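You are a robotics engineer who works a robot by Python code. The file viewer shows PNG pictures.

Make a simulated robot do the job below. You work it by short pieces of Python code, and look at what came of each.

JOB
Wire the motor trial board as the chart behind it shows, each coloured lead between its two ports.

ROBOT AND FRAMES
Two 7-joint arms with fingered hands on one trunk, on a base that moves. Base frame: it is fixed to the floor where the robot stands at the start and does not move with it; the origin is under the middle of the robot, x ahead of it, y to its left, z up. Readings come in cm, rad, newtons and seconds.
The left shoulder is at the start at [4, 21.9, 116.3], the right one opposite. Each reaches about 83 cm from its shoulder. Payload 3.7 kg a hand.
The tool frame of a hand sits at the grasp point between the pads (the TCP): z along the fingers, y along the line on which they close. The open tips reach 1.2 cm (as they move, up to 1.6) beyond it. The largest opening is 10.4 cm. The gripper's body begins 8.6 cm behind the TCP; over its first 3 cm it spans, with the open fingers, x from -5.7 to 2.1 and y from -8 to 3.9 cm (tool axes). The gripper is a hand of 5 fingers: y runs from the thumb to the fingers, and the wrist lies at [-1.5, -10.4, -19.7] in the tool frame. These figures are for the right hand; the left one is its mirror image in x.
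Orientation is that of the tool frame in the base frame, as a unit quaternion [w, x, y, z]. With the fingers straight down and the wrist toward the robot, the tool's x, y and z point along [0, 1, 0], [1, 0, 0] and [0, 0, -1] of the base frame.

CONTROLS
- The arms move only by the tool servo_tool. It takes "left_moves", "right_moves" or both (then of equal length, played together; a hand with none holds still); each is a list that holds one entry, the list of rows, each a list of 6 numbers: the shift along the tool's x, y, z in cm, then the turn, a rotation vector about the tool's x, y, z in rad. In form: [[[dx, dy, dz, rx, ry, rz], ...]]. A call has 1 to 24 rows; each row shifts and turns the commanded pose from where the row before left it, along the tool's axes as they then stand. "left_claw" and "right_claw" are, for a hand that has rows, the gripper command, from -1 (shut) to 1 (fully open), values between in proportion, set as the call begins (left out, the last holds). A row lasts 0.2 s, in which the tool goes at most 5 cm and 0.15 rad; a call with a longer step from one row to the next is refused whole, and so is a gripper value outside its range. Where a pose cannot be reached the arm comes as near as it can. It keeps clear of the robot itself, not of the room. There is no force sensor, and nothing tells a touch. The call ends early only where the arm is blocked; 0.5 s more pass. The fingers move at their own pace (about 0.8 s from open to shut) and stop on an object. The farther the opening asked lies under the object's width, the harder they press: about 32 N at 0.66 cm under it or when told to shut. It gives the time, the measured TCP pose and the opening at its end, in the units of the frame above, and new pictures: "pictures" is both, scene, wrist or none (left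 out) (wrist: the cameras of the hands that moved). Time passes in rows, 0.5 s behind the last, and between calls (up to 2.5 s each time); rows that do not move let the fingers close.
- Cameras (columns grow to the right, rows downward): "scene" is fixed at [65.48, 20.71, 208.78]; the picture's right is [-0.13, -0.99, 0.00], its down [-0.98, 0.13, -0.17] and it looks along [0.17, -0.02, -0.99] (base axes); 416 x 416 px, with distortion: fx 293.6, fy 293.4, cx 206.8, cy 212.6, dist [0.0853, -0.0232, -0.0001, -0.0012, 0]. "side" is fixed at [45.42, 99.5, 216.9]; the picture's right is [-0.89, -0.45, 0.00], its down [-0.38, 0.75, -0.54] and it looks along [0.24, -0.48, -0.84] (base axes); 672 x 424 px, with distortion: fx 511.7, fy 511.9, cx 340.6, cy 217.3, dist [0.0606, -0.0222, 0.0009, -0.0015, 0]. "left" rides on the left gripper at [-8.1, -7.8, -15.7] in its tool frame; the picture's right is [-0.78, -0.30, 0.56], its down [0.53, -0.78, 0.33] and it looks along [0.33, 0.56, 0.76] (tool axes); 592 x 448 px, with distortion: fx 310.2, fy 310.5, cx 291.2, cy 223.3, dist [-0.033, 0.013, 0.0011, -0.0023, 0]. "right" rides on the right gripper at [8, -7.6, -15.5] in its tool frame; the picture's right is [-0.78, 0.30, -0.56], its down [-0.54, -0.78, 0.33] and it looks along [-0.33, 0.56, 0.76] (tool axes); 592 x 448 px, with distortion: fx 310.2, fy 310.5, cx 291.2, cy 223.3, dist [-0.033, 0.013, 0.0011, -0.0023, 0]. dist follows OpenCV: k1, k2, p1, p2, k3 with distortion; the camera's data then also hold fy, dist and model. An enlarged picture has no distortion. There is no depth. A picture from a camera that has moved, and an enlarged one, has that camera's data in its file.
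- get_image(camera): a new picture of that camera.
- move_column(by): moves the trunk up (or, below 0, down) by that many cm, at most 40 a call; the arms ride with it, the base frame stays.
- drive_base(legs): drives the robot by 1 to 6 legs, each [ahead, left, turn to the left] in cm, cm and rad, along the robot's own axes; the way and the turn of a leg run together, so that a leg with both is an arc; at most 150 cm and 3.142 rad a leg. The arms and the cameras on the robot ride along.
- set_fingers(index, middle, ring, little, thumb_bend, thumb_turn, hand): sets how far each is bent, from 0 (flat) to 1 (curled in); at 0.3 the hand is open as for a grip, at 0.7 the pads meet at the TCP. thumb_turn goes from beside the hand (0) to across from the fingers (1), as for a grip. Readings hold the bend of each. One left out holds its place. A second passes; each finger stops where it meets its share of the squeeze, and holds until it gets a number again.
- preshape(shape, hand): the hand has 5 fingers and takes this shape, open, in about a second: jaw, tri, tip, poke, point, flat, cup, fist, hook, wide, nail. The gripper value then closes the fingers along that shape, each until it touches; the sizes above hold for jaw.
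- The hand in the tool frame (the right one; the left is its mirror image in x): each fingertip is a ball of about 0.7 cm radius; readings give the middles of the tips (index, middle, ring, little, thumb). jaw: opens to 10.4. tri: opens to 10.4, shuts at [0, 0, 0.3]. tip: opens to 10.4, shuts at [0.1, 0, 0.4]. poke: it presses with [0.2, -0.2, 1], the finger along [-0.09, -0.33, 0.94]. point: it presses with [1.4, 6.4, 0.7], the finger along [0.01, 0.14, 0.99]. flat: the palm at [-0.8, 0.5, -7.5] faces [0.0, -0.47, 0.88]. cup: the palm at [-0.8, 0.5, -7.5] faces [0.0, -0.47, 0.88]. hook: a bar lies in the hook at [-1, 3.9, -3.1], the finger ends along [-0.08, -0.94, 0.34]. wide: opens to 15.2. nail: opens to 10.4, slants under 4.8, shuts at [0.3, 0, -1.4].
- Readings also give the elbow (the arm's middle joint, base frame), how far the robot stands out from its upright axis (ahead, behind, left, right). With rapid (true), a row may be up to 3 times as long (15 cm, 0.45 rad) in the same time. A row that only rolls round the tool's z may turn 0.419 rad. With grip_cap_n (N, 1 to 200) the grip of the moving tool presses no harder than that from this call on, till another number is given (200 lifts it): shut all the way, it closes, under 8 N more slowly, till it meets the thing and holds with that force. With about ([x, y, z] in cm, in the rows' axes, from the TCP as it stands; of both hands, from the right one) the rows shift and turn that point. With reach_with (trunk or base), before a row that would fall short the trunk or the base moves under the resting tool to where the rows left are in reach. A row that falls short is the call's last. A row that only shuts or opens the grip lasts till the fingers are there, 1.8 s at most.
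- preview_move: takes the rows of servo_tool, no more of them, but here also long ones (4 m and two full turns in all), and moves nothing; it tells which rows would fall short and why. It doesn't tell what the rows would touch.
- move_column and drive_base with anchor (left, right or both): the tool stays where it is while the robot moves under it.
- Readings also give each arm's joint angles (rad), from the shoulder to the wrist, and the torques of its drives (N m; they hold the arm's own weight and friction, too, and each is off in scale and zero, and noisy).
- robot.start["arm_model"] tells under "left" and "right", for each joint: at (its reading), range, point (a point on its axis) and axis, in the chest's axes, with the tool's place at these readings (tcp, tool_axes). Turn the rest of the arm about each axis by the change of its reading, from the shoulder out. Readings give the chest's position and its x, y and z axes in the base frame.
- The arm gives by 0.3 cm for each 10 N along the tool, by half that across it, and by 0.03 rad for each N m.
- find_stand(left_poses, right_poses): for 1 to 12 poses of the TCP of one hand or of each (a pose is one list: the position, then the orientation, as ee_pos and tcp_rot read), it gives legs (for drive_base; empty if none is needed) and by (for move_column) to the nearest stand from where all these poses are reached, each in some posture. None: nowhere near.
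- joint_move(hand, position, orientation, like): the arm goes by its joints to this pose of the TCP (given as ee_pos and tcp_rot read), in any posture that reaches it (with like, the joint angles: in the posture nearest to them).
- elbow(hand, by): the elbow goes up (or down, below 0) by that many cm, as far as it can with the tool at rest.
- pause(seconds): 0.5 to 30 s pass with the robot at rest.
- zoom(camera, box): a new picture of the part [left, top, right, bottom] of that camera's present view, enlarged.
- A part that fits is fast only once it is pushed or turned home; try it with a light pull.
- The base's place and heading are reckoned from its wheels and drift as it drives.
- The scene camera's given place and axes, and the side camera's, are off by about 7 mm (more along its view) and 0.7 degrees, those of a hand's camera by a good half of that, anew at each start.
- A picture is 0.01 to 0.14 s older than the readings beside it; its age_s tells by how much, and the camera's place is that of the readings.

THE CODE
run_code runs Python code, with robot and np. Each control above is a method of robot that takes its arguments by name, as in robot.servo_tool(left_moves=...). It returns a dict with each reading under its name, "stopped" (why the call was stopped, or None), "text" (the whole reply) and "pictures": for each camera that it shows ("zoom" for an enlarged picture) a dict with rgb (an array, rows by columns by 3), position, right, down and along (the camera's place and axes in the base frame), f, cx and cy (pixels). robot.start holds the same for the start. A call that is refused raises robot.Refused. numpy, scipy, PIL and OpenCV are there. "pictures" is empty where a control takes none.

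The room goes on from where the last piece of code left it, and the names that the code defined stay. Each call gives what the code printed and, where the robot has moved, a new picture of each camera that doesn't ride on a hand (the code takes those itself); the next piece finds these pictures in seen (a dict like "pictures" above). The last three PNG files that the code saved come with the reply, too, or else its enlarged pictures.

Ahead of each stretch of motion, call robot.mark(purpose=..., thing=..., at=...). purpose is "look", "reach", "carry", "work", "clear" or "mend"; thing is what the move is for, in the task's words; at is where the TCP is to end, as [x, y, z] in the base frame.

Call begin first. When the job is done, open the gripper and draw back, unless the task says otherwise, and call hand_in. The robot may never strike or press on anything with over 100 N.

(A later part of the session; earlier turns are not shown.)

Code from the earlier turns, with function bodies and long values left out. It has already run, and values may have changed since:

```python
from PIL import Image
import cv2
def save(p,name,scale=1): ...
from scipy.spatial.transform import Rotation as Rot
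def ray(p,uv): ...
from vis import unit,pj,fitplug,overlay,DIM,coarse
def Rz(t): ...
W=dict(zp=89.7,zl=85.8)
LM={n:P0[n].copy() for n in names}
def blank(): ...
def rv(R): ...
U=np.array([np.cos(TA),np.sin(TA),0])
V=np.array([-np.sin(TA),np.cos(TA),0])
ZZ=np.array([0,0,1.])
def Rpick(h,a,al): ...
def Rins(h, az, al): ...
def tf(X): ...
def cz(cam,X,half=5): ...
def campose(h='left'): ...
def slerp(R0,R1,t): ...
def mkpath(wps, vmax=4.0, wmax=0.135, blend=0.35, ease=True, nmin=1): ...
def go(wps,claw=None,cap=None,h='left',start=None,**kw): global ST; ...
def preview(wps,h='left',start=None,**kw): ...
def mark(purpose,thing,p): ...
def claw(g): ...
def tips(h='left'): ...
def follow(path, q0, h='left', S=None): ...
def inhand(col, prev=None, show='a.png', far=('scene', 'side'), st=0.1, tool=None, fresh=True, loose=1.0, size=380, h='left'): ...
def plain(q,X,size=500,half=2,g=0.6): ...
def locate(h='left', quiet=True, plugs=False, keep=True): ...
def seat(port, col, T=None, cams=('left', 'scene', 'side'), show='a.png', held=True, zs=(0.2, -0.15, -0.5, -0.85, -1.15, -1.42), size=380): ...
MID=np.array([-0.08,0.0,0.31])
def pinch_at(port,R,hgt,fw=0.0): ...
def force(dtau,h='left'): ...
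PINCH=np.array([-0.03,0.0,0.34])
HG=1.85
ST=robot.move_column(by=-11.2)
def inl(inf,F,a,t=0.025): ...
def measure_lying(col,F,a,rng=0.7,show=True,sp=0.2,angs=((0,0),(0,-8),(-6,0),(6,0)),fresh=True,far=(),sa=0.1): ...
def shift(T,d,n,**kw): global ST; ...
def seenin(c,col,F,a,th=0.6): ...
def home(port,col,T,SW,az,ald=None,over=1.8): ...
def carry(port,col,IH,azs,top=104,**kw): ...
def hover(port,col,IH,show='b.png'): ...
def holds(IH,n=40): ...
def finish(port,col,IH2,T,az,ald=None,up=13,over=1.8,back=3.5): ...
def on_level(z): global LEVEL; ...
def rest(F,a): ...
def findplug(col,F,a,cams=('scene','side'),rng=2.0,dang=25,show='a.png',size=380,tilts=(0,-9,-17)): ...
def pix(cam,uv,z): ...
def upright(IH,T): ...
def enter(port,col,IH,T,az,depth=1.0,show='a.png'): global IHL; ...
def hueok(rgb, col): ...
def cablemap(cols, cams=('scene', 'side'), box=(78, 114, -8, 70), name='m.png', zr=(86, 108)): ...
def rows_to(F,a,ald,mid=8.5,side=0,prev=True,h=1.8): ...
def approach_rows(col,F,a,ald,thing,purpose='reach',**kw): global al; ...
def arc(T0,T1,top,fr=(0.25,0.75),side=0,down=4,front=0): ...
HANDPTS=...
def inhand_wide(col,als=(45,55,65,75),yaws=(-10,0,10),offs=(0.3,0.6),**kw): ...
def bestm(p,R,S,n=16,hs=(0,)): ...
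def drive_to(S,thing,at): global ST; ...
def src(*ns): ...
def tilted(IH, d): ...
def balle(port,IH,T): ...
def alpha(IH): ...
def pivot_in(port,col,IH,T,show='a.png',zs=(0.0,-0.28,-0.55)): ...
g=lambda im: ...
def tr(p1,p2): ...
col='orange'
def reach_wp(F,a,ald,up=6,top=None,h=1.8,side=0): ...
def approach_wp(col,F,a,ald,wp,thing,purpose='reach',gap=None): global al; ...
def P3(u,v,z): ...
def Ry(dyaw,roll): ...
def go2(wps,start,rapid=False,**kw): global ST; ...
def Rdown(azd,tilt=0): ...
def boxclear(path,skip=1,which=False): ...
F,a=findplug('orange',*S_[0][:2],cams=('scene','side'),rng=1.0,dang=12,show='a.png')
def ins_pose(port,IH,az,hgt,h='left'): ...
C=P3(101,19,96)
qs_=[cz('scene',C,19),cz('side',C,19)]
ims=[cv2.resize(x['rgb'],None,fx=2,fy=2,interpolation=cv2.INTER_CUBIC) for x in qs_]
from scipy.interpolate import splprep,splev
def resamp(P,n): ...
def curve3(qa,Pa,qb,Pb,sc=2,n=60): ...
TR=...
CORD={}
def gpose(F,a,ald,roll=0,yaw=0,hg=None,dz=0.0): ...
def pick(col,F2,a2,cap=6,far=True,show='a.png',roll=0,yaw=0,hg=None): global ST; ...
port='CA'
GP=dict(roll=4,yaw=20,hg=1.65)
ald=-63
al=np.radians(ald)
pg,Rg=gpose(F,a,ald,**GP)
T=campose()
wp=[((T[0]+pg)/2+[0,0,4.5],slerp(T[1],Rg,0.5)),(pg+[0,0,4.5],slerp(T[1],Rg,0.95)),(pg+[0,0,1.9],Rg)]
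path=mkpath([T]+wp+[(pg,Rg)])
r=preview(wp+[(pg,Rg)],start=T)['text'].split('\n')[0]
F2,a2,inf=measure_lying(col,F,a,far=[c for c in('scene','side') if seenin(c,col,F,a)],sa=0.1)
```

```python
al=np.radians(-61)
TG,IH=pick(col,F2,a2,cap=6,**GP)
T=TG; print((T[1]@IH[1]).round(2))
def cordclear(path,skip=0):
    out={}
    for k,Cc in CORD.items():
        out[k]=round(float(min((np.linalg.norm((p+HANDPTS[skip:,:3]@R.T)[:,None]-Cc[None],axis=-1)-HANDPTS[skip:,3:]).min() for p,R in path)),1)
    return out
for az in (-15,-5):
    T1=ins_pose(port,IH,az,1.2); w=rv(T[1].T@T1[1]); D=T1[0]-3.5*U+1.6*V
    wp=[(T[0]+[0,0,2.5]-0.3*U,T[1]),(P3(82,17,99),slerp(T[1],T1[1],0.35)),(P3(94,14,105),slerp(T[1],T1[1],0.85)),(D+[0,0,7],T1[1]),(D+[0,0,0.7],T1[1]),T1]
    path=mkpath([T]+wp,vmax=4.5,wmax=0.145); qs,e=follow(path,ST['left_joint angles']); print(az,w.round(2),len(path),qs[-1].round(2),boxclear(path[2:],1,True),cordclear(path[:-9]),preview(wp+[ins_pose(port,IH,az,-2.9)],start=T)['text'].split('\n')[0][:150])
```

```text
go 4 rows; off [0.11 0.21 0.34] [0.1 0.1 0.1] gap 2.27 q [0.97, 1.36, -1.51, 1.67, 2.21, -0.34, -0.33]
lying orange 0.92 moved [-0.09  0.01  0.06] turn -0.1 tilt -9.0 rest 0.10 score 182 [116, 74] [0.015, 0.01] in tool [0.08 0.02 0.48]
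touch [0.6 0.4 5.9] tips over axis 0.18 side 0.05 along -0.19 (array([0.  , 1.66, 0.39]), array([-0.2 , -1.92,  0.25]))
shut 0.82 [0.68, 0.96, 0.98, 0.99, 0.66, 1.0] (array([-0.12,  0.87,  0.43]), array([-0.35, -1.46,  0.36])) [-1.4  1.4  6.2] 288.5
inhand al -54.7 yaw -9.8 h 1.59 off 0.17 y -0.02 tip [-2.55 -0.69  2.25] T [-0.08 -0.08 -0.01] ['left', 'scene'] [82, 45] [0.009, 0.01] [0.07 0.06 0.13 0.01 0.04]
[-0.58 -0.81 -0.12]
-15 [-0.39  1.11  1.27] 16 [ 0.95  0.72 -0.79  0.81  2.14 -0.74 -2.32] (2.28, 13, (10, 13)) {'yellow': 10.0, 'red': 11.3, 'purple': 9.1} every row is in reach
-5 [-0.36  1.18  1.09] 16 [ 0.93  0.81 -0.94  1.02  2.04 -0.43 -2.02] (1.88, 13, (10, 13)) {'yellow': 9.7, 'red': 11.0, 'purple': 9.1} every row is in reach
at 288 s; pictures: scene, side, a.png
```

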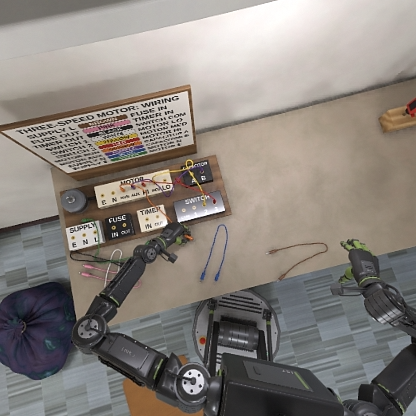

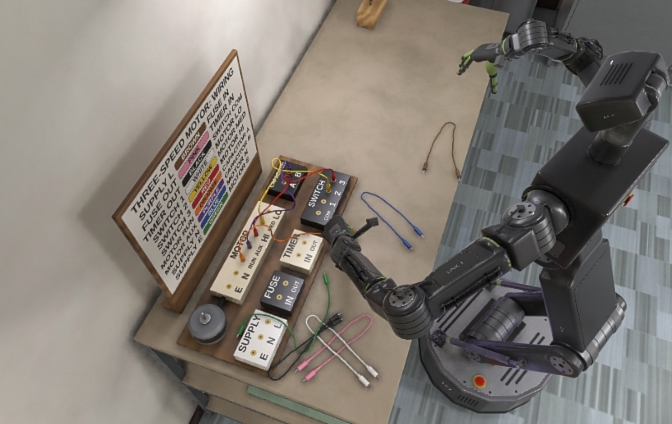

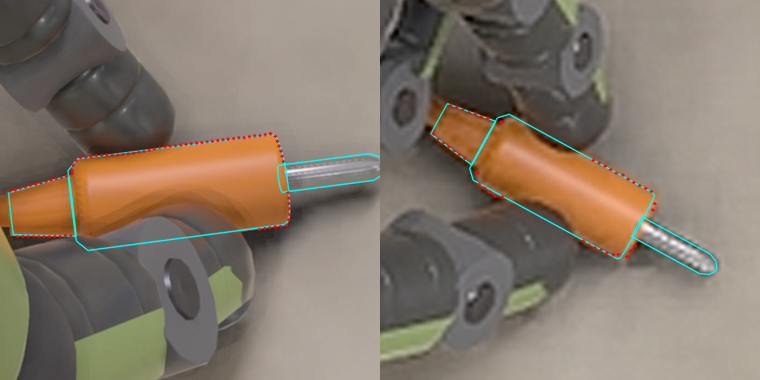

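```python
az=-10; T1=ins_pose(port,IH,az,1.2); D=T1[0]-3.5*U+1.6*V
wp=[(T[0]+[0,0,2.5]-0.3*U,T[1]),(P3(83,17,100),slerp(T[1],T1[1],0.4)),(P3(95,14,105),slerp(T[1],T1[1],0.9)),(D+[0,0,7],T1[1]),(D+[0,0,0.8],T1[1]),T1]
mark('carry','orange lead, second plug to CAPACITOR A',T1[0]); go2(wp,T,vmax=3.8,wmax=0.145,blend=0.25)
T,IH2=hover(port,col,IH); sc=inl(IH2[2],IH2[0],IH2[1]); print(sc)
Image.fromarray(np.hstack([plain(cz(c,LM[port]+[0,0,2],8),LM[port]+[0,0,2],size=480,half=8,g=0.7) for c in('left','scene','side')])).save('c.png')
if holds(IH2) and sc>60 and alpha(IH2)<66:
    T,SW=enter(port,col,IH2,T,az,depth=1.05)
```

```text
go2 17 rows; off [-0.19  0.21 -0.04] gap 0.68 clock 292.5 q [ 0.96  0.82 -0.98  0.97  2.26 -0.52 -2.24] (array([-0.04,  1.03,  0.4 ]), array([ 0.08, -1.17,  0.31]))
inhand al -56.2 yaw -10.4 h 1.68 off 0.36 y -0.05 tip [-2.31 -0.57  2.34] T [ 0. -0.  0.] ['left', 'side'] [76, 86] [0.007, 0.012] [0.04 0.04 0.08 0.01 0.03]
aim CA tip-port u 0.10 v 0.13 z 1.08  lean u -1.3 v 0.5
131
go 2 rows; off [ 0.06 -0.1   0.19] [-0.2  0.   0. ] gap 0.68 q [0.95, 0.81, -0.97, 0.97, 2.26, -0.51, -2.25]
locate ['WC', 'W1'] corr [ 0.03  0.01 -0.  ] sd [0.03 0.05 0.04] res 0.1
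inhand al -54.3 yaw -9.6 h 1.69 off 0.38 y -0.04 tip [-2.24 -0.52  2.45] T [ 0.    0.01 -0.  ] ['left', 'side'] [79, 83] [0.006, 0.017] [0.04 0.04 0.07 0.01 0.03]
aim CA tip-port u 0.08 v -0.24 z 0.37  lean u 0.4 v -0.5
go 1 rows; off [ 0.05 -0.01  0.14] [-0.2  0.2  0.1] gap 0.68 q [0.94, 0.82, -0.97, 0.97, 2.26, -0.51, -2.25]
locate ['WC', 'W1'] corr [ 0.06 -0.05  0.1 ] sd [0.03 0.05 0.04] res 0.3
inhand al -55.0 yaw -10.3 h 1.68 off 0.38 y -0.04 tip [-2.26 -0.55  2.41] T [-0.  0. -0.] ['left', 'side'] [77, 83] [0.007, 0.014] [0.04 0.04 0.07 0.01 0.03]
aim CA tip-port u -0.11 v -0.01 z 0.19  lean u -0.2 v 0.2
go 3 rows; off [ 0.09 -0.02  0.28] [-0.2  0.   0.1] gap 0.68 q [0.93, 0.8, -0.95, 0.95, 2.26, -0.52, -2.28]
locate ['WC', 'W1'] corr [-0.05  0.03 -0.04] sd [0.03 0.05 0.04] res 0.2
seat CA orange gap 1.13 tip u -0.05 v 0.01 lean u -1.2 v 2.1 score 125 [75, 80] [0.01, 0.018] sd 0.02
locate ['WC', 'W1'] corr [-0.11  0.02 -0.07] sd [0.04 0.06 0.04] res 0.3
seat CA orange gap 0.67 tip u -0.03 v -0.01 lean u -4.3 v 4.0 score 104 [66, 10, 89] [0.006, 0.03, 0.028] sd 0.02
force [-3.   1.7  6.6] pinch rel plug: fw -0.79 side 0.03 up -0.42
at 296 s; pictures: scene, side, c.png, b.png, a.png
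```

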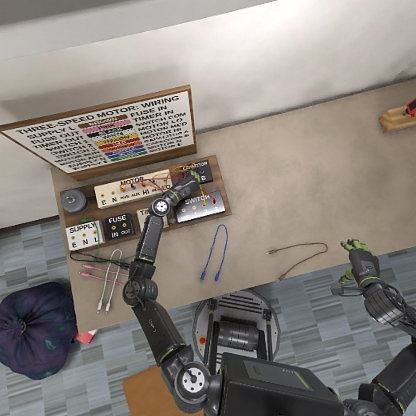

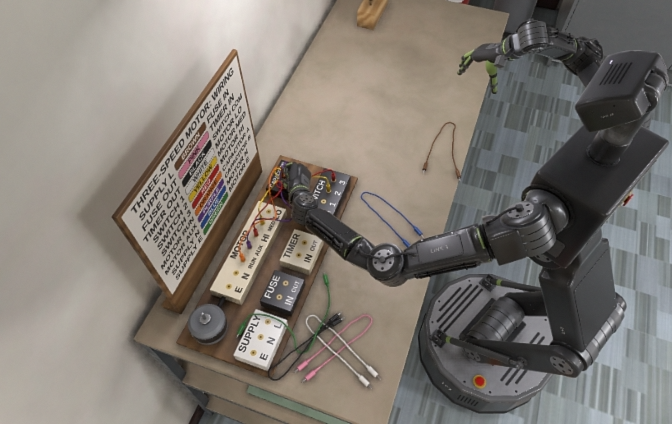

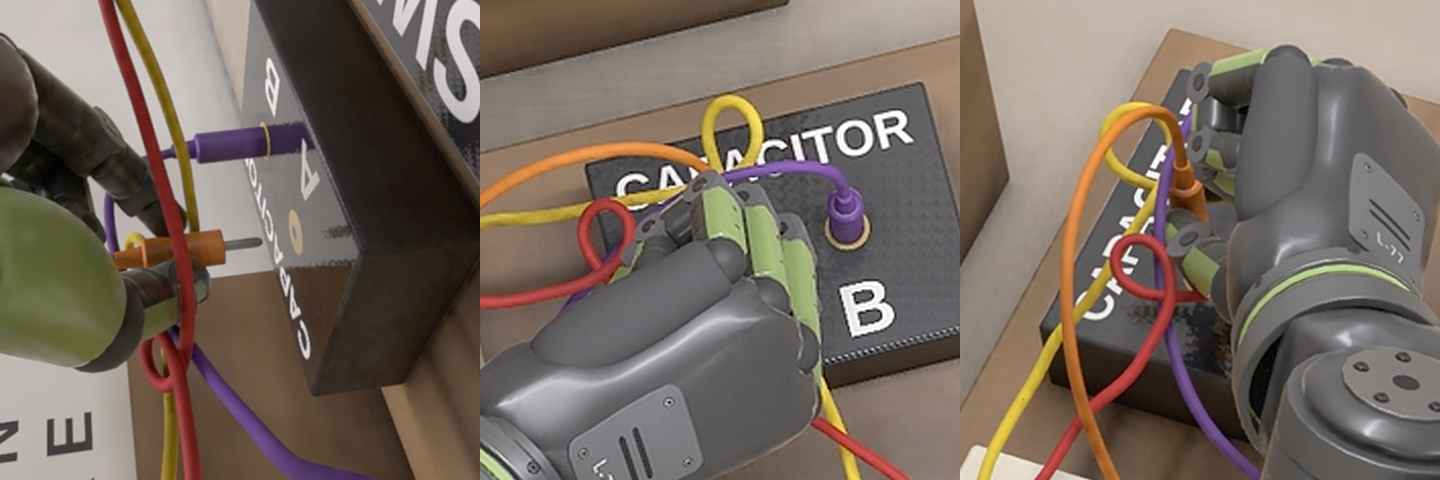

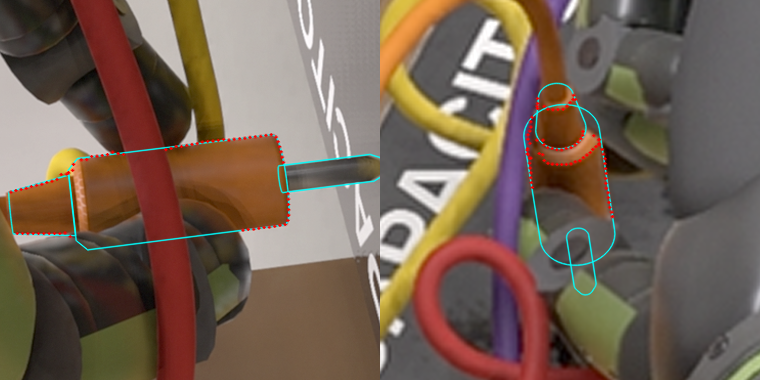

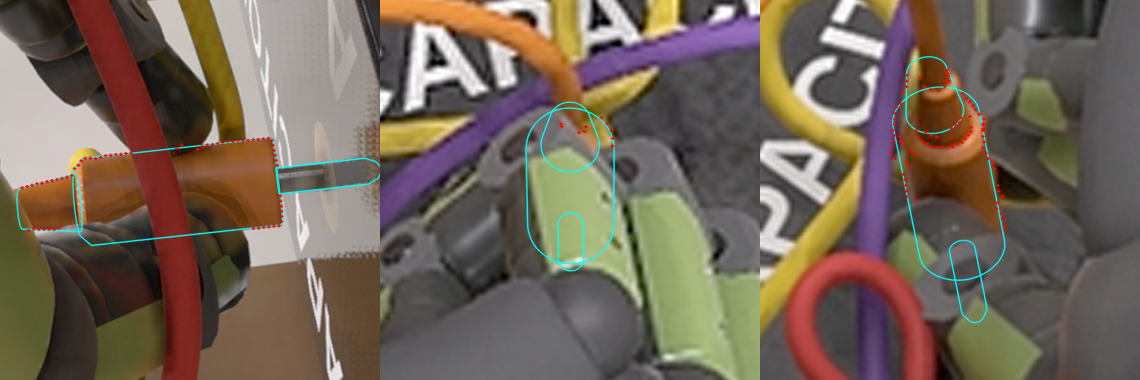

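```python
X=LM[port]; e=T[0]+T[1]@MID-X; print(e@U,e@V,e[2])
SW=(X+[0,0,0.67],-ZZ,SW[2])
T,SW,load=home(port,col,T,SW,az,-50,1.8); print(SW[0][2]-X[2])
```

```text
-0.5354332844735885 0.0207633490944391 2.0459061887851107
seat CA orange gap 0.68 tip u -0.06 v 0.03 lean u -0.2 v -0.6 score 148 [103, 85] [0.004, 0.021] sd 0.02
open pinch rel plug: fw 0.10 side -0.01 up 0.13
locate ['CA'] corr [ 0.01  0.08 -0.09] sd [0.08 0.05 0.04] res 0.2
seat CA orange gap 0.68 tip u 0.01 v 0.06 lean u 8.4 v 2.4 score 79 [79] [0.005] sd 0.06
force [33.5 -6.4 27.7] load 1.80 pinch rel plug: fw 1.54 side 0.02 up -0.10
locate ['CA'] corr [-0.06 -0.08 -0.04] sd [0.08 0.05 0.04] res 0.2
seat CA orange gap 0.71 tip u 0.01 v 0.06 lean u 10.0 v 1.1 score 82 [81, 9] [0.007, 0.054] sd 0.03
force [-9.3  1.4  5.7] load 2.17 pinch rel plug: fw 1.80 side -0.06 up -0.26
locate ['CA'] corr [ 0.01 -0.02  0.04] sd [0.08 0.05 0.03] res 0.1
seat CA orange gap 0.69 tip u -0.01 v 0.07 lean u 9.0 v 1.0 score 75 [75] [0.008] sd 0.06
force [-8.4 -0.6  6.4] load 2.35 pinch rel plug: fw 1.96 side -0.08 up -0.56
0.6947950173294402
at 305 s; pictures: scene, side, a.png
```

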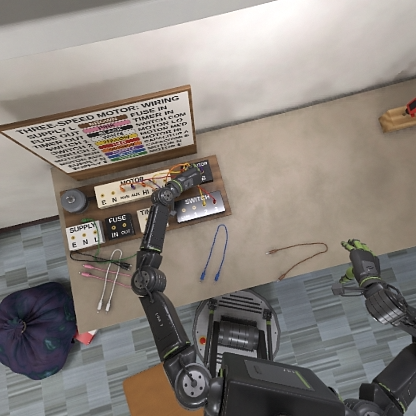

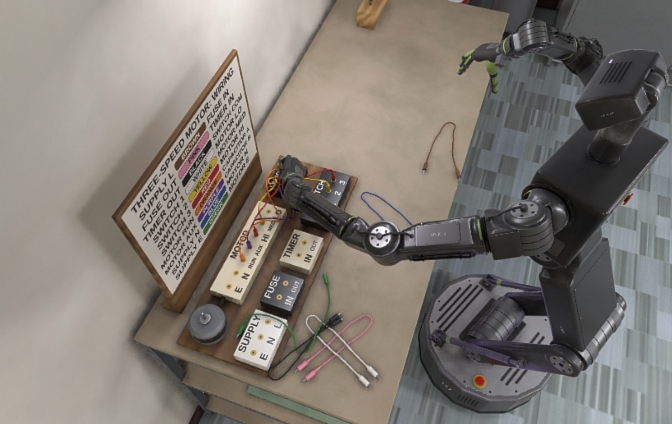

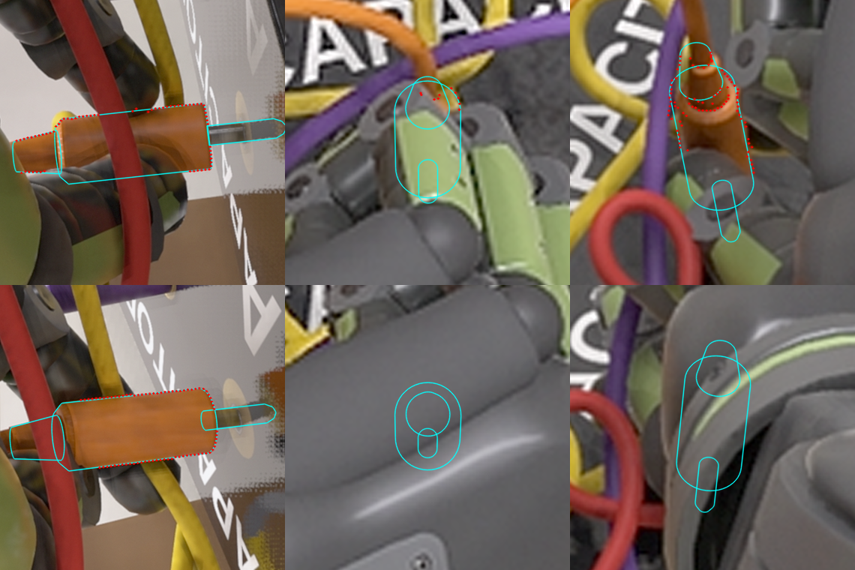

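```python
Tn=campose(); Xh=Tn[0]+HANDPTS[:,:3]@Tn[1].T; print(np.c_[Xh@U,Xh@V,Xh[:,2]-W['zp'],HANDPTS[:,3]].round(1)); print(boxclear([Tn],1,True)); print(Tn[1].round(2),Rins('left',np.radians(az),np.radians(-50)).round(2)); print(ST['left_joint torques'],ST['left_joint angles'],ST['left_elbow'],tips(),ST['left_finger_gap'])
Cc=Tn[0]+Tn[1]@np.array([-3,-4,-9.])
Image.fromarray(np.hstack([plain(cz(c,Cc,16),Cc,size=640,half=16,g=0.7) for c in('scene','side')])).save('a.png')
save(robot.get_image(camera='left')['pictures']['left'],'b.png',1.5)
```

```text
[[106.7   9.6   1.9   0.7]
 [ 89.5  21.3   6.1   2. ]
 [105.4   7.5   8.1   1. ]
 [102.9   8.5  10.8   1.3]
 [100.8  15.   13.1   1.6]
 [ 99.8   7.6   5.7   1.3]
 [101.9  14.6   5.1   1.8]
 [ 94.2  22.6  15.6   6. ]
 [103.    6.9   4.3   0.9]
 [104.7   7.5   4.5   1.1]
 [104.9   7.3   2.9   0.8]
 [105.5  12.7   3.1   1. ]
 [101.5   7.2   5.2   1. ]
 [ 99.   11.1   7.1   1.5]
 [105.1   7.5   6.3   1. ]]
(0.13, 0, (10, 13))
[[ 0.64 -0.05  0.77]
 [-0.01 -1.   -0.05]
 [ 0.77  0.02 -0.64]] [[ 0.64 -0.05  0.76]
 [-0.03 -1.   -0.04]
 [ 0.77  0.   -0.64]]
[-10.44, 4.43, -10.85, -5.14, -2.1, -6.06, 0.76] [1.089, 0.703, -1.089, 0.75, 2.1, -0.616, -2.162] [62.13, 40.65, 111.64] (array([-0.3 , -0.18, -0.03]), array([ 0.72,  0.8 , -0.68])) 0.35
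at 309 s; pictures: a.png, b.png
```

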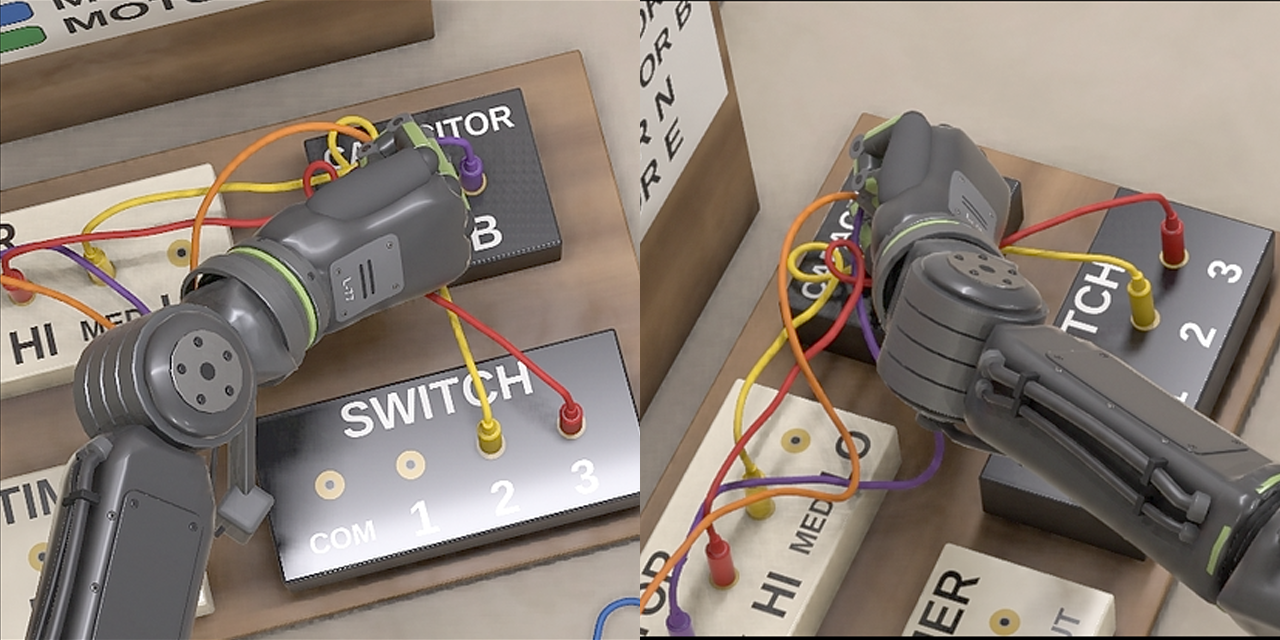

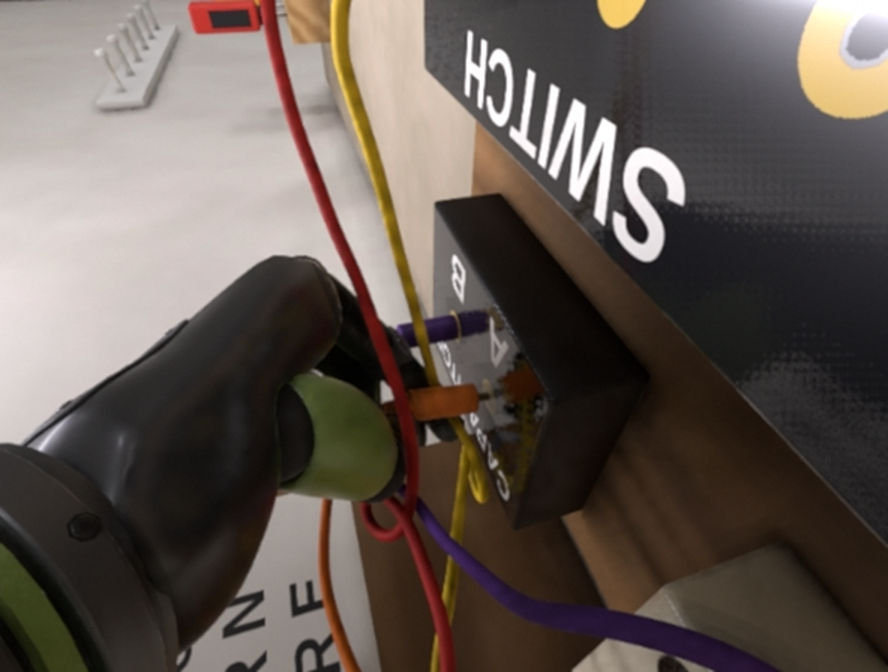

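```python
tq=np.array(ST['left_joint torques'])
mark('mend','take the load off the orange plug and open the pinch',Tn[0]+[0,0,0.7]-1.2*U)
shift(Tn,1.8*ZZ-0.4*U,2); print(force(np.array(ST['left_joint torques'])-tq),tips())
shift(campose(),1.25*ZZ-0.2*U,2,left_claw=claw(2.1),grip_cap_n=7); print(force(np.array(ST['left_joint torques'])-tq),tips(),ST['left_joint torques'])
T=locate(keep=False); SW=seat(port,col,T,cams=('left','side'),zs=(-0.7,),show='a.png'); e=T[0]+T[1]@MID-X; print(e@U,e@V,e[2])
Image.fromarray(np.hstack([plain(cz(c,LM[port]+[0,0,2],6),LM[port]+[0,0,2],size=500,half=6,g=0.6) for c in('left','scene','side')])).save('c.png')
```

```text
[ 19.3  -2.4 -33.1] (array([-0.23, -0.4 , -0.12]), array([ 0.64,  0.82, -0.53]))
[-13.5   7.7 -40. ] (array([0.02, 1.76, 0.42]), array([-0.02, -2.21,  0.47])) [18.29, 3.8, 7.21, 1.79, 0.72, 0.71, 0.18]
seat CA orange gap 0.68 tip u -0.00 v 0.02 lean u 3.4 v -1.8 score 125 [99, 67] [0.004, 0.031] sd 0.02
0.35259387616093846 0.10997353051747824 2.7317555622262546
at 313 s; pictures: scene, side, a.png, c.png
```

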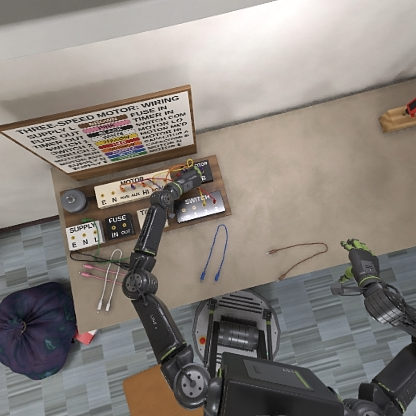

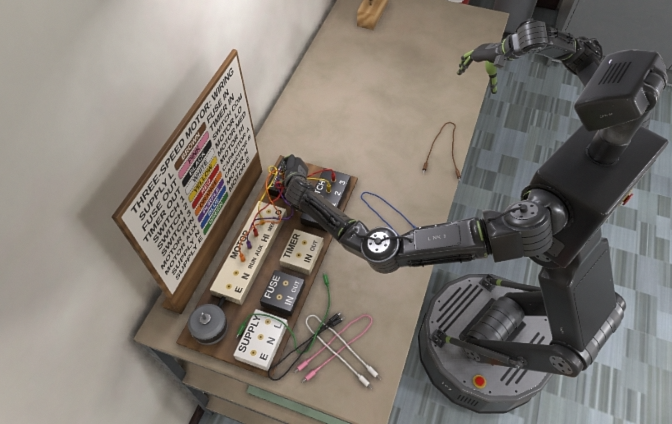

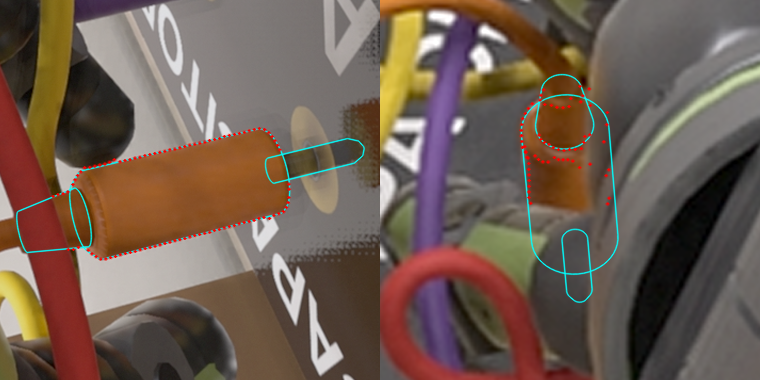

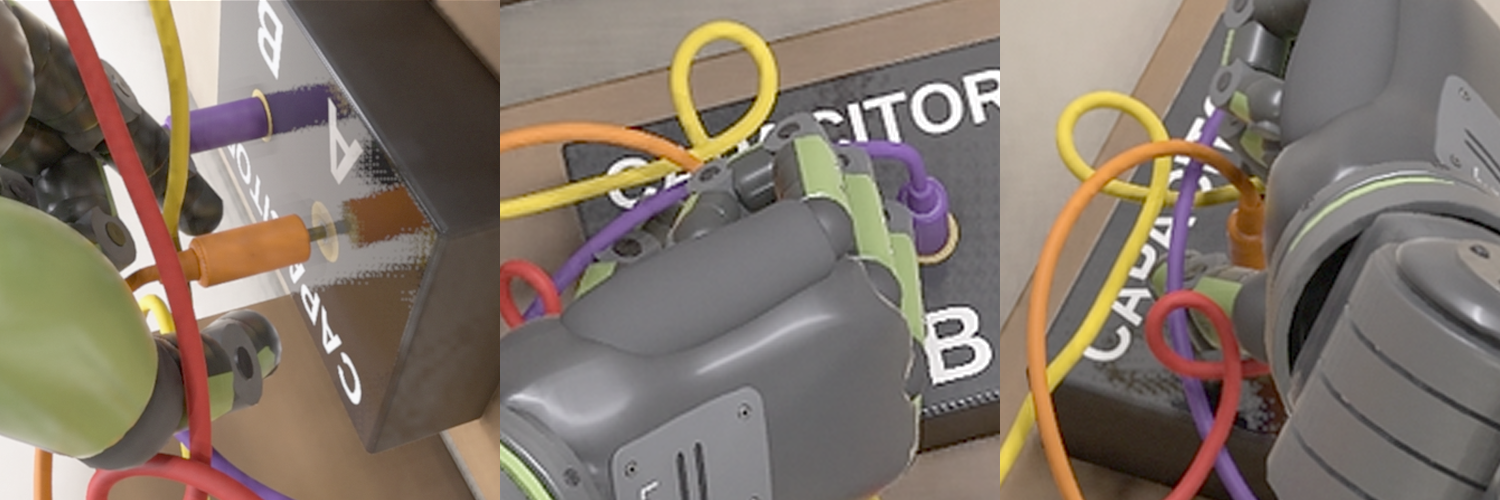

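```python
R=Rins('left',np.radians(-12),np.radians(-50)); p_,R=pinch_at(port,R,0.68+1.6,-0.08); p_=p_-0.12*R[:,1]
mark('mend','centre the pinch on the orange plug',p_); go([(p_,R)],start=T,vmax=0.4,ease=False,nmin=2)
T=locate(keep=False); SW=seat(port,col,T,cams=('left',),zs=(-0.7,),show=None); e=T[0]+T[1]@MID-X; print(e@U,e@V,e[2],tips())
Image.fromarray(np.hstack([plain(cz(c,LM[port]+[0,0,2],4),LM[port]+[0,0,2],size=500,half=4,g=0.55) for c in('left','side')]+[SW[2]['im'] if SW[2]['im'].shape[0]==500 else cv2.resize(SW[2]['im'],(500,500))])).save('c.png')
```

```text
go 2 rows; off [-0.   -0.04  0.09] [ 0.1 -0.1 -0.1] gap 1.96 q [1.09, 0.78, -1.16, 0.89, 2.09, -0.6, -2.1]
seat CA orange gap 0.68 tip u -0.02 v 0.01 lean u 2.4 v -1.1 score 101 [101] [0.002] sd 0.05
-0.08584914687795252 0.17858744238452376 2.190949963408073 (array([0.02, 1.76, 0.42]), array([ 0.  , -1.75,  0.29]))
at 314 s; pictures: scene, side, c.png
```

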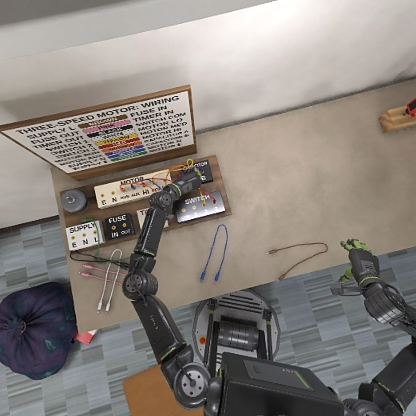

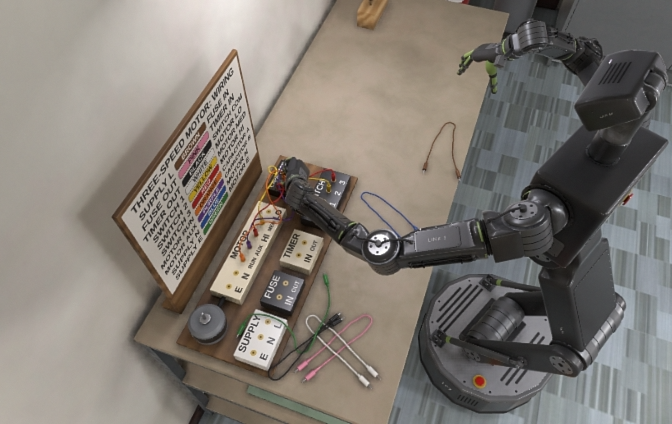

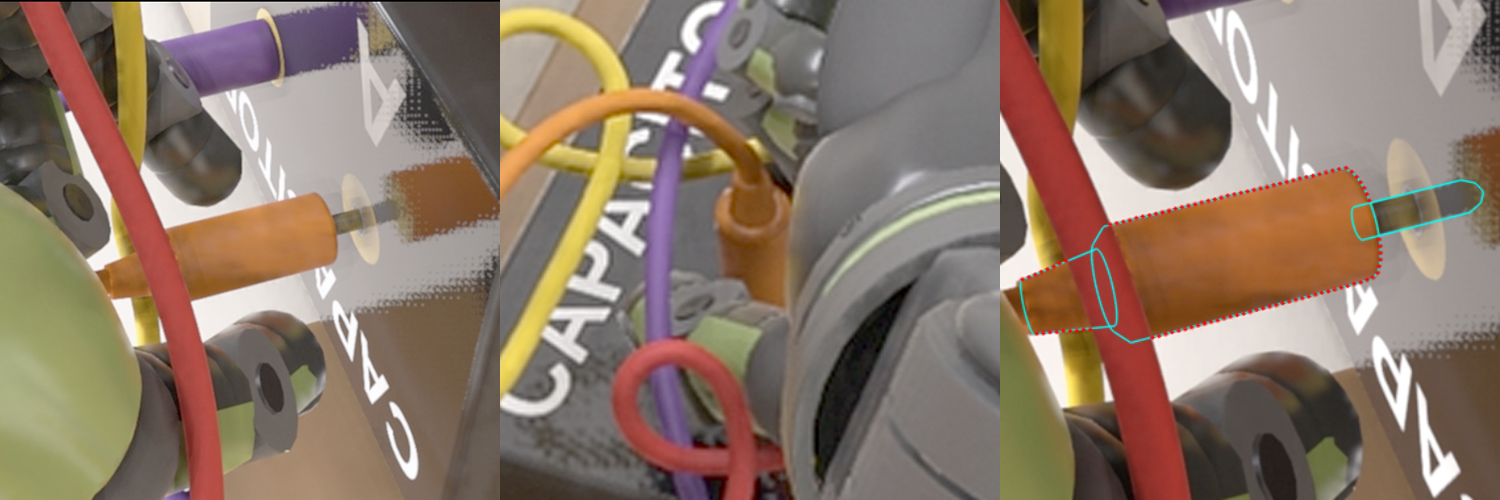

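```python
tq0=np.array(ST['left_joint torques']); mark('work','press orange plug home in CAPACITOR A',T[0]-[0,0,0.68])
shift(T,-0.15*V,1,left_claw=-1,grip_cap_n=200); print(tips(),force(np.array(ST['left_joint torques'])-tq0))
T=locate(keep=False); SW=seat(port,col,T,cams=('left',),zs=(-0.7,),show='b.png'); ti,th=tips(); e=T[0]+T[1]@((ti+th)/2)-(SW[0]-1.6*SW[1]); print(e@U,e@V,e[2])
if abs(e@U)<0.25 and ti[1]-th[1]>1.9:
    h0=T[0][2]; shift(T,[0,0,-1.5],4); print(tips(),force(np.array(ST['left_joint torques'])-tq0))
    T=locate(keep=False); SW=seat(port,col,T,cams=('left',),zs=(-0.9,-1.42),show='a.png'); ti,th=tips(); e=T[0]+T[1]@((ti+th)/2)-(SW[0]-1.6*SW[1]); load=1.5-(h0-T[0][2]); print(e@U,e@V,e[2],'load',load)
```

```text
(array([-0.08,  1.05,  0.51]), array([-0.03, -1.31,  0.44])) [ 0.1 -0.4  0.2]
seat CA orange gap 0.67 tip u 0.00 v 0.03 lean u 4.9 v 1.9 score 78 [81] [0.006] sd 0.06
0.34953694945828157 0.19298465275104992 -0.11540991042242865
at 315 s; pictures: scene, side, b.png
```

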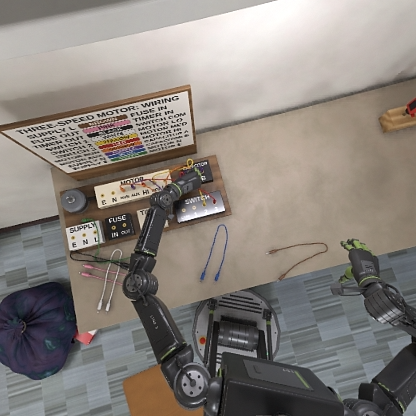

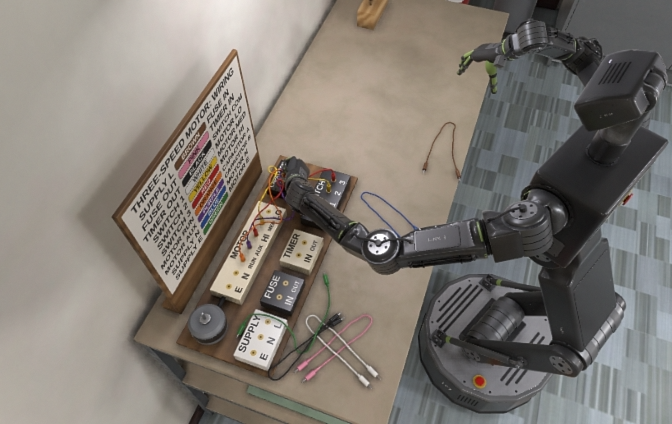

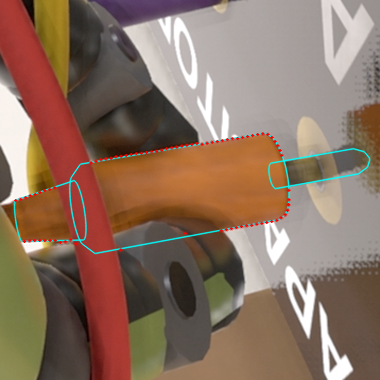

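```python
f=unit([T[1][0,2],T[1][1,2],0]); mark('mend','centre the pinch on the orange plug',T[0]-0.3*f)
shift(T,-0.32*f-0.1*V+0.15*ZZ,2,left_claw=claw(1.7)); T=locate(keep=False)
SW=seat(port,col,T,cams=('left',),zs=(-0.7,),show=None); e=T[0]+T[1]@MID-(SW[0]-1.6*SW[1]); print('open',e@U,e@V,e[2])
tq0=np.array(ST['left_joint torques']); mark('work','press orange plug home in CAPACITOR A',T[0]-[0,0,0.68])
ST=robot.servo_tool(left_moves=[[[0.]*6]],left_claw=-1,grip_cap_n=200); print(tips())
T=locate(keep=False); SW=seat(port,col,T,cams=('left',),zs=(-0.7,),show='b.png'); ti,th=tips(); e=T[0]+T[1]@((ti+th)/2)-(SW[0]-1.6*SW[1]); print(e@U,e@V,e[2])
if abs(e@U)<0.22 and ti[1]-th[1]>1.9:
    h0=T[0][2]; shift(T,[0,0,-1.5],4); print(tips(),force(np.array(ST['left_joint torques'])-tq0))
    T=locate(keep=False); SW=seat(port,col,T,cams=('left',),zs=(-0.9,-1.42),show='a.png'); ti,th=tips(); e=T[0]+T[1]@((ti+th)/2)-(SW[0]-1.6*SW[1]); load=1.5-(h0-T[0][2]); print(e@U,e@V,e[2],'load',load)
```

```text
locate ['WC', 'W1'] corr [-0.03  0.02  0.02] sd [0.03 0.05 0.05] res 0.2
seat CA orange gap 0.67 tip u -0.00 v 0.01 lean u 3.2 v 2.5 score 99 [100] [0.002] sd 0.05
open -0.26904841725965895 0.09613360404368396 0.10860096429750854
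(array([-0.04,  0.98,  0.44]), array([-0.07, -0.99,  0.32]))
seat CA orange gap 0.65 tip u 0.03 v 0.03 lean u 2.0 v 5.2 score 59 [73] [0.005] sd 0.07
-0.21278449719546497 0.2427263471526612 0.03241986157591725
(array([-0.04,  0.98,  0.44]), array([ 0.35, -0.81,  0.2 ])) [ 1.1  2.3 16.9]
seat CA orange gap 0.67 tip u 0.04 v 0.05 lean u 3.3 v 7.4 score 65 [78] [0.004] sd 0.05
-0.05191003088348676 0.16175633994853977 -0.054195935302288945 load 1.2241148774491393
at 318 s; pictures: scene, side, b.png, a.png
```

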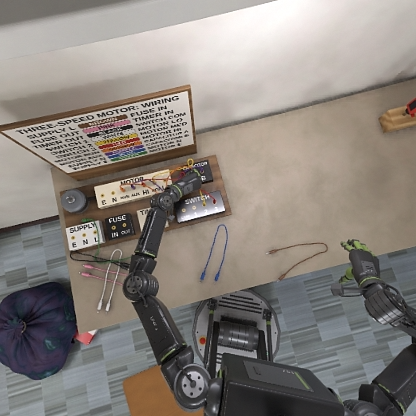

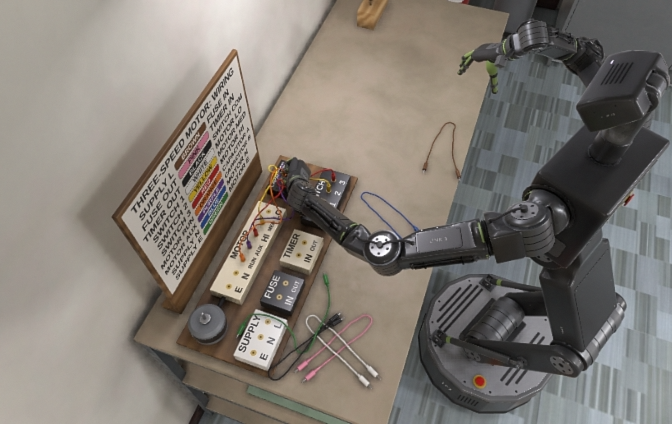

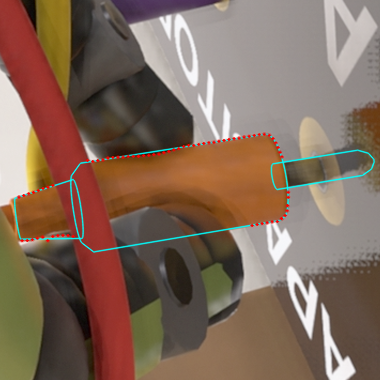

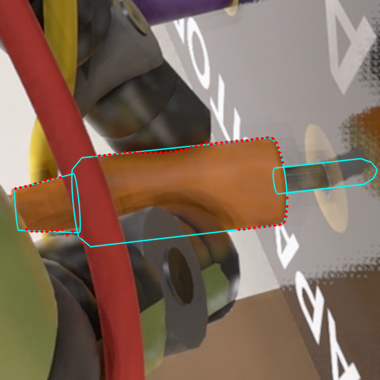

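```python
h0=T[0][2]; shift(T,-0.6*ZZ+0.22*V-0.1*U,2); print(tips(),force(np.array(ST['left_joint torques'])-tq0))
T=locate(keep=False); SW=seat(port,col,T,cams=('left',),zs=(-0.9,-1.42),show='a.png'); ti,th=tips(); e=T[0]+T[1]@((ti+th)/2)-(SW[0]-1.6*SW[1]); load=load+0.6-(h0-T[0][2]); print(e@U,e@V,e[2],'load',load)
```

```text
(array([-0.04,  0.98,  0.44]), array([ 0.75, -0.81,  0.17])) [ 2.5  1.2 20.9]
locate ['WC', 'W1'] corr [-0.07  0.08 -0.04] sd [0.03 0.05 0.05] res 0.3
seat CA orange gap 0.65 tip u -0.07 v -0.11 lean u -0.8 v 3.4 score 39 [55] [0.016] sd 0.05
-0.18969689772167897 0.1585814582540828 -0.2939613020834173 load 1.4049297713456128
at 319 s; pictures: scene, side, a.png
```

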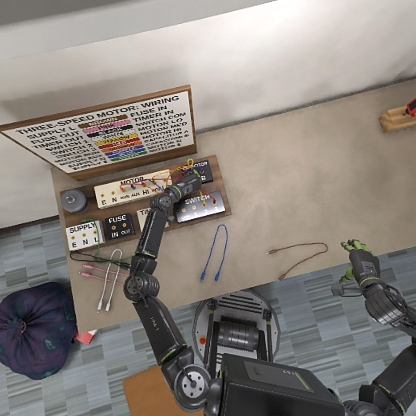

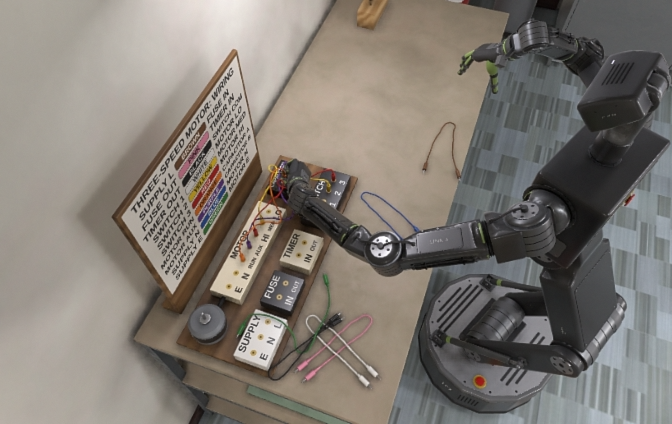

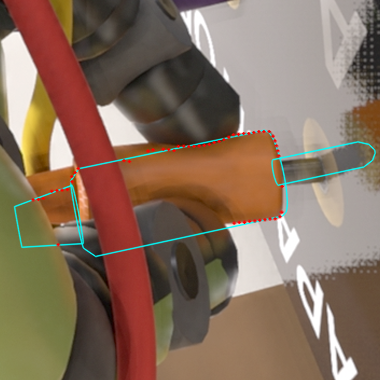

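```python
mark('mend','let go of the orange plug to regrip from the other side',T[0]-5*f+[0,0,12])
shift(T,(load-0.1)*ZZ,2); shift(campose(),0.1*ZZ,1,left_claw=claw(2.2),grip_cap_n=7)
T=locate(keep=False); SW=seat(port,col,T,cams=('left',),zs=(-0.7,-1.4),show='a.png'); print(tips())
for azn in (-15,-5):
    Rn=Rins('left',np.radians(azn),np.radians(46)); pn,Rn=pinch_at(port,Rn,0.68+1.95,-0.05); fn=unit([Rn[0,2],Rn[1,2],0])
    w=rv(T[1].T@Rn); Rh=T[1]@Rz(np.radians(90))
    for sgn in (1,-1):
        Rh=slerp(T[1]@Rz(sgn*np.radians(90)),Rn@Rz(-sgn*np.radians(90)),0.5)
        wp=[(T[0]-4.5*f+[0,0,1.5],T[1]),(T[0]-7*f+[0,0,12],T[1]),(T[0]-9*f+[0,0,17],Rh),(pn-6*fn+1.5*V+[0,0,13],Rn),(pn-4*fn+1.2*V+[0,0,2],Rn),(pn-2*fn+[0,0,0.5],Rn)]
        path=mkpath([T]+wp+[(pn,Rn),(pn-[0,0,2.2],Rn)]); qs,e=follow(path,ST['left_joint angles'])
        print(azn,sgn,len(path),round(e,2),qs[-1].round(2),boxclear(path[:-2],1,True),cordclear(path[7:-9]),preview(wp+[(pn,Rn),(pn-[0,0,2.2],Rn)],start=T)['text'].split('\n')[0][:260])
```

```text
seat CA orange gap 0.65 tip u 0.01 v 0.01 lean u 2.1 v 3.2 score 90 [91] [0.003] sd 0.04
(array([-0.02,  1.75,  0.37]), array([-0.19, -2.15,  0.31]))
-15 1 34 0.09 [ 1.6   0.32 -2.54  1.04  0.95 -1.06 -2.97] (2.48, 0, (10, 4)) {'yellow': 8.0, 'red': 4.8, 'purple': 8.2} left hand would fall short: row 19, 20, 21, 23, 24 (row 19: joint 3, 7 at its end (1 is at the shoulder); short by 0.5 cm and 0.14 rad; another posture of the arm reaches the last pose; with reach_with the robot looks for a place from which the rows are in rea
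-15 -1 33 0.0 [ 0.79  0.03 -0.01  0.92 -0.81 -1.17  2.13] (2.49, 0, (10, 4)) {'yellow': 8.2, 'red': 4.9, 'purple': 7.8} every row is in reach
-5 1 33 0.11 [ 1.57  0.24 -2.54  0.92  1.11 -1.16 -2.97] (2.49, 0, (10, 4)) {'yellow': 8.0, 'red': 4.9, 'purple': 8.7} left hand would fall short: row 20, 21, 23, 24 (row 20: joint 3, 7 at its end (1 is at the shoulder); short by 1.9 cm and 0.209 rad; another posture of the arm reaches the last pose; with reach_with the robot looks for a place from which the rows are in reach)
-5 -1 34 0.0 [ 0.91 -0.02  0.01  0.69 -0.95 -1.25  2.35] (2.49, 0, (10, 4)) {'yellow': 8.1, 'red': 4.9, 'purple': 7.7} every row is in reach
at 321 s; pictures: scene, side, a.png
```

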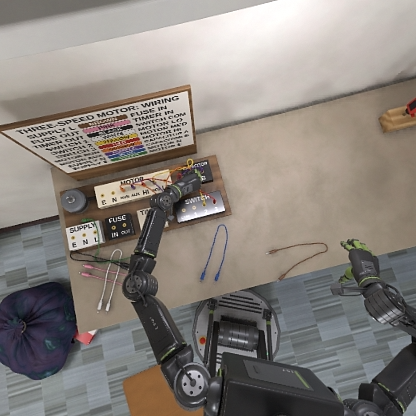

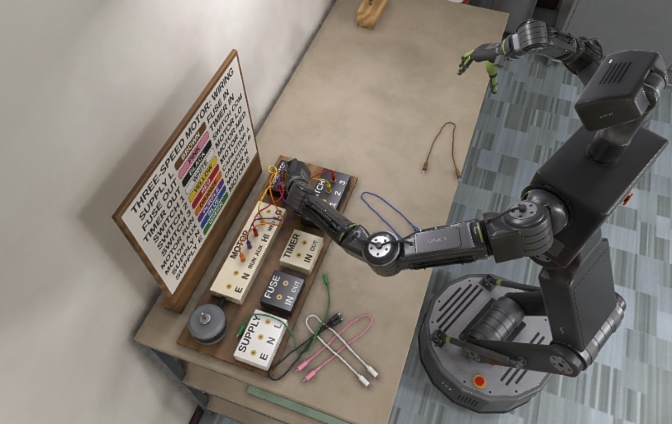

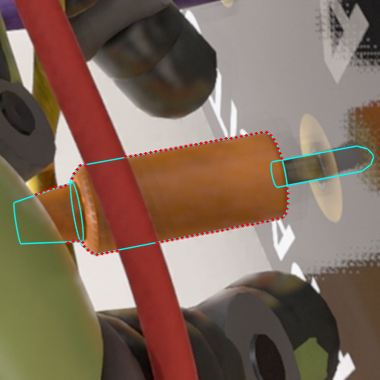

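```python
az=-12; Rn=Rins('left',np.radians(az),np.radians(46)); pn,Rn=pinch_at(port,Rn,0.66+1.95,-0.05); fn=unit([Rn[0,2],Rn[1,2],0]); sgn=-1
Rh=slerp(T[1]@Rz(sgn*np.radians(90)),Rn@Rz(-sgn*np.radians(90)),0.5)
wp=[(T[0]-4.5*f+[0,0,1.5],T[1]),(T[0]-7*f+[0,0,12],T[1]),(T[0]-9*f+[0,0,17],Rh),(pn-6*fn+1.5*V+[0,0,13],Rn)]
mark('mend','regrip the orange plug from the other side',pn); go(wp,start=T,vmax=3.5,wmax=0.147,blend=0.25)
SW=seat(port,col,cams=('left','scene','side'),held=False,zs=(-0.7,-1.4),show='a.png')
Image.fromarray(np.hstack([plain(cz(c,LM[port]+[-3,2,4],11),LM[port]+[-3,2,4],size=520,half=11,g=0.7) for c in('left','scene','side')])).save('c.png')
```

```text
go 27 rows; off [ 0.11  0.11 -0.03] [-0.2  0.2  0. ] gap 2.03 q [0.79, 0.15, -0.15, 1.5, -0.62, -1.7, 1.86]
seat CA orange gap 0.76 tip u -0.01 v -0.02 lean u 5.5 v -0.7 score 131 [9, 90, 113] [0.013, 0.021, 0.014] sd 0.04
at 328 s; pictures: scene, side, a.png, c.png
```

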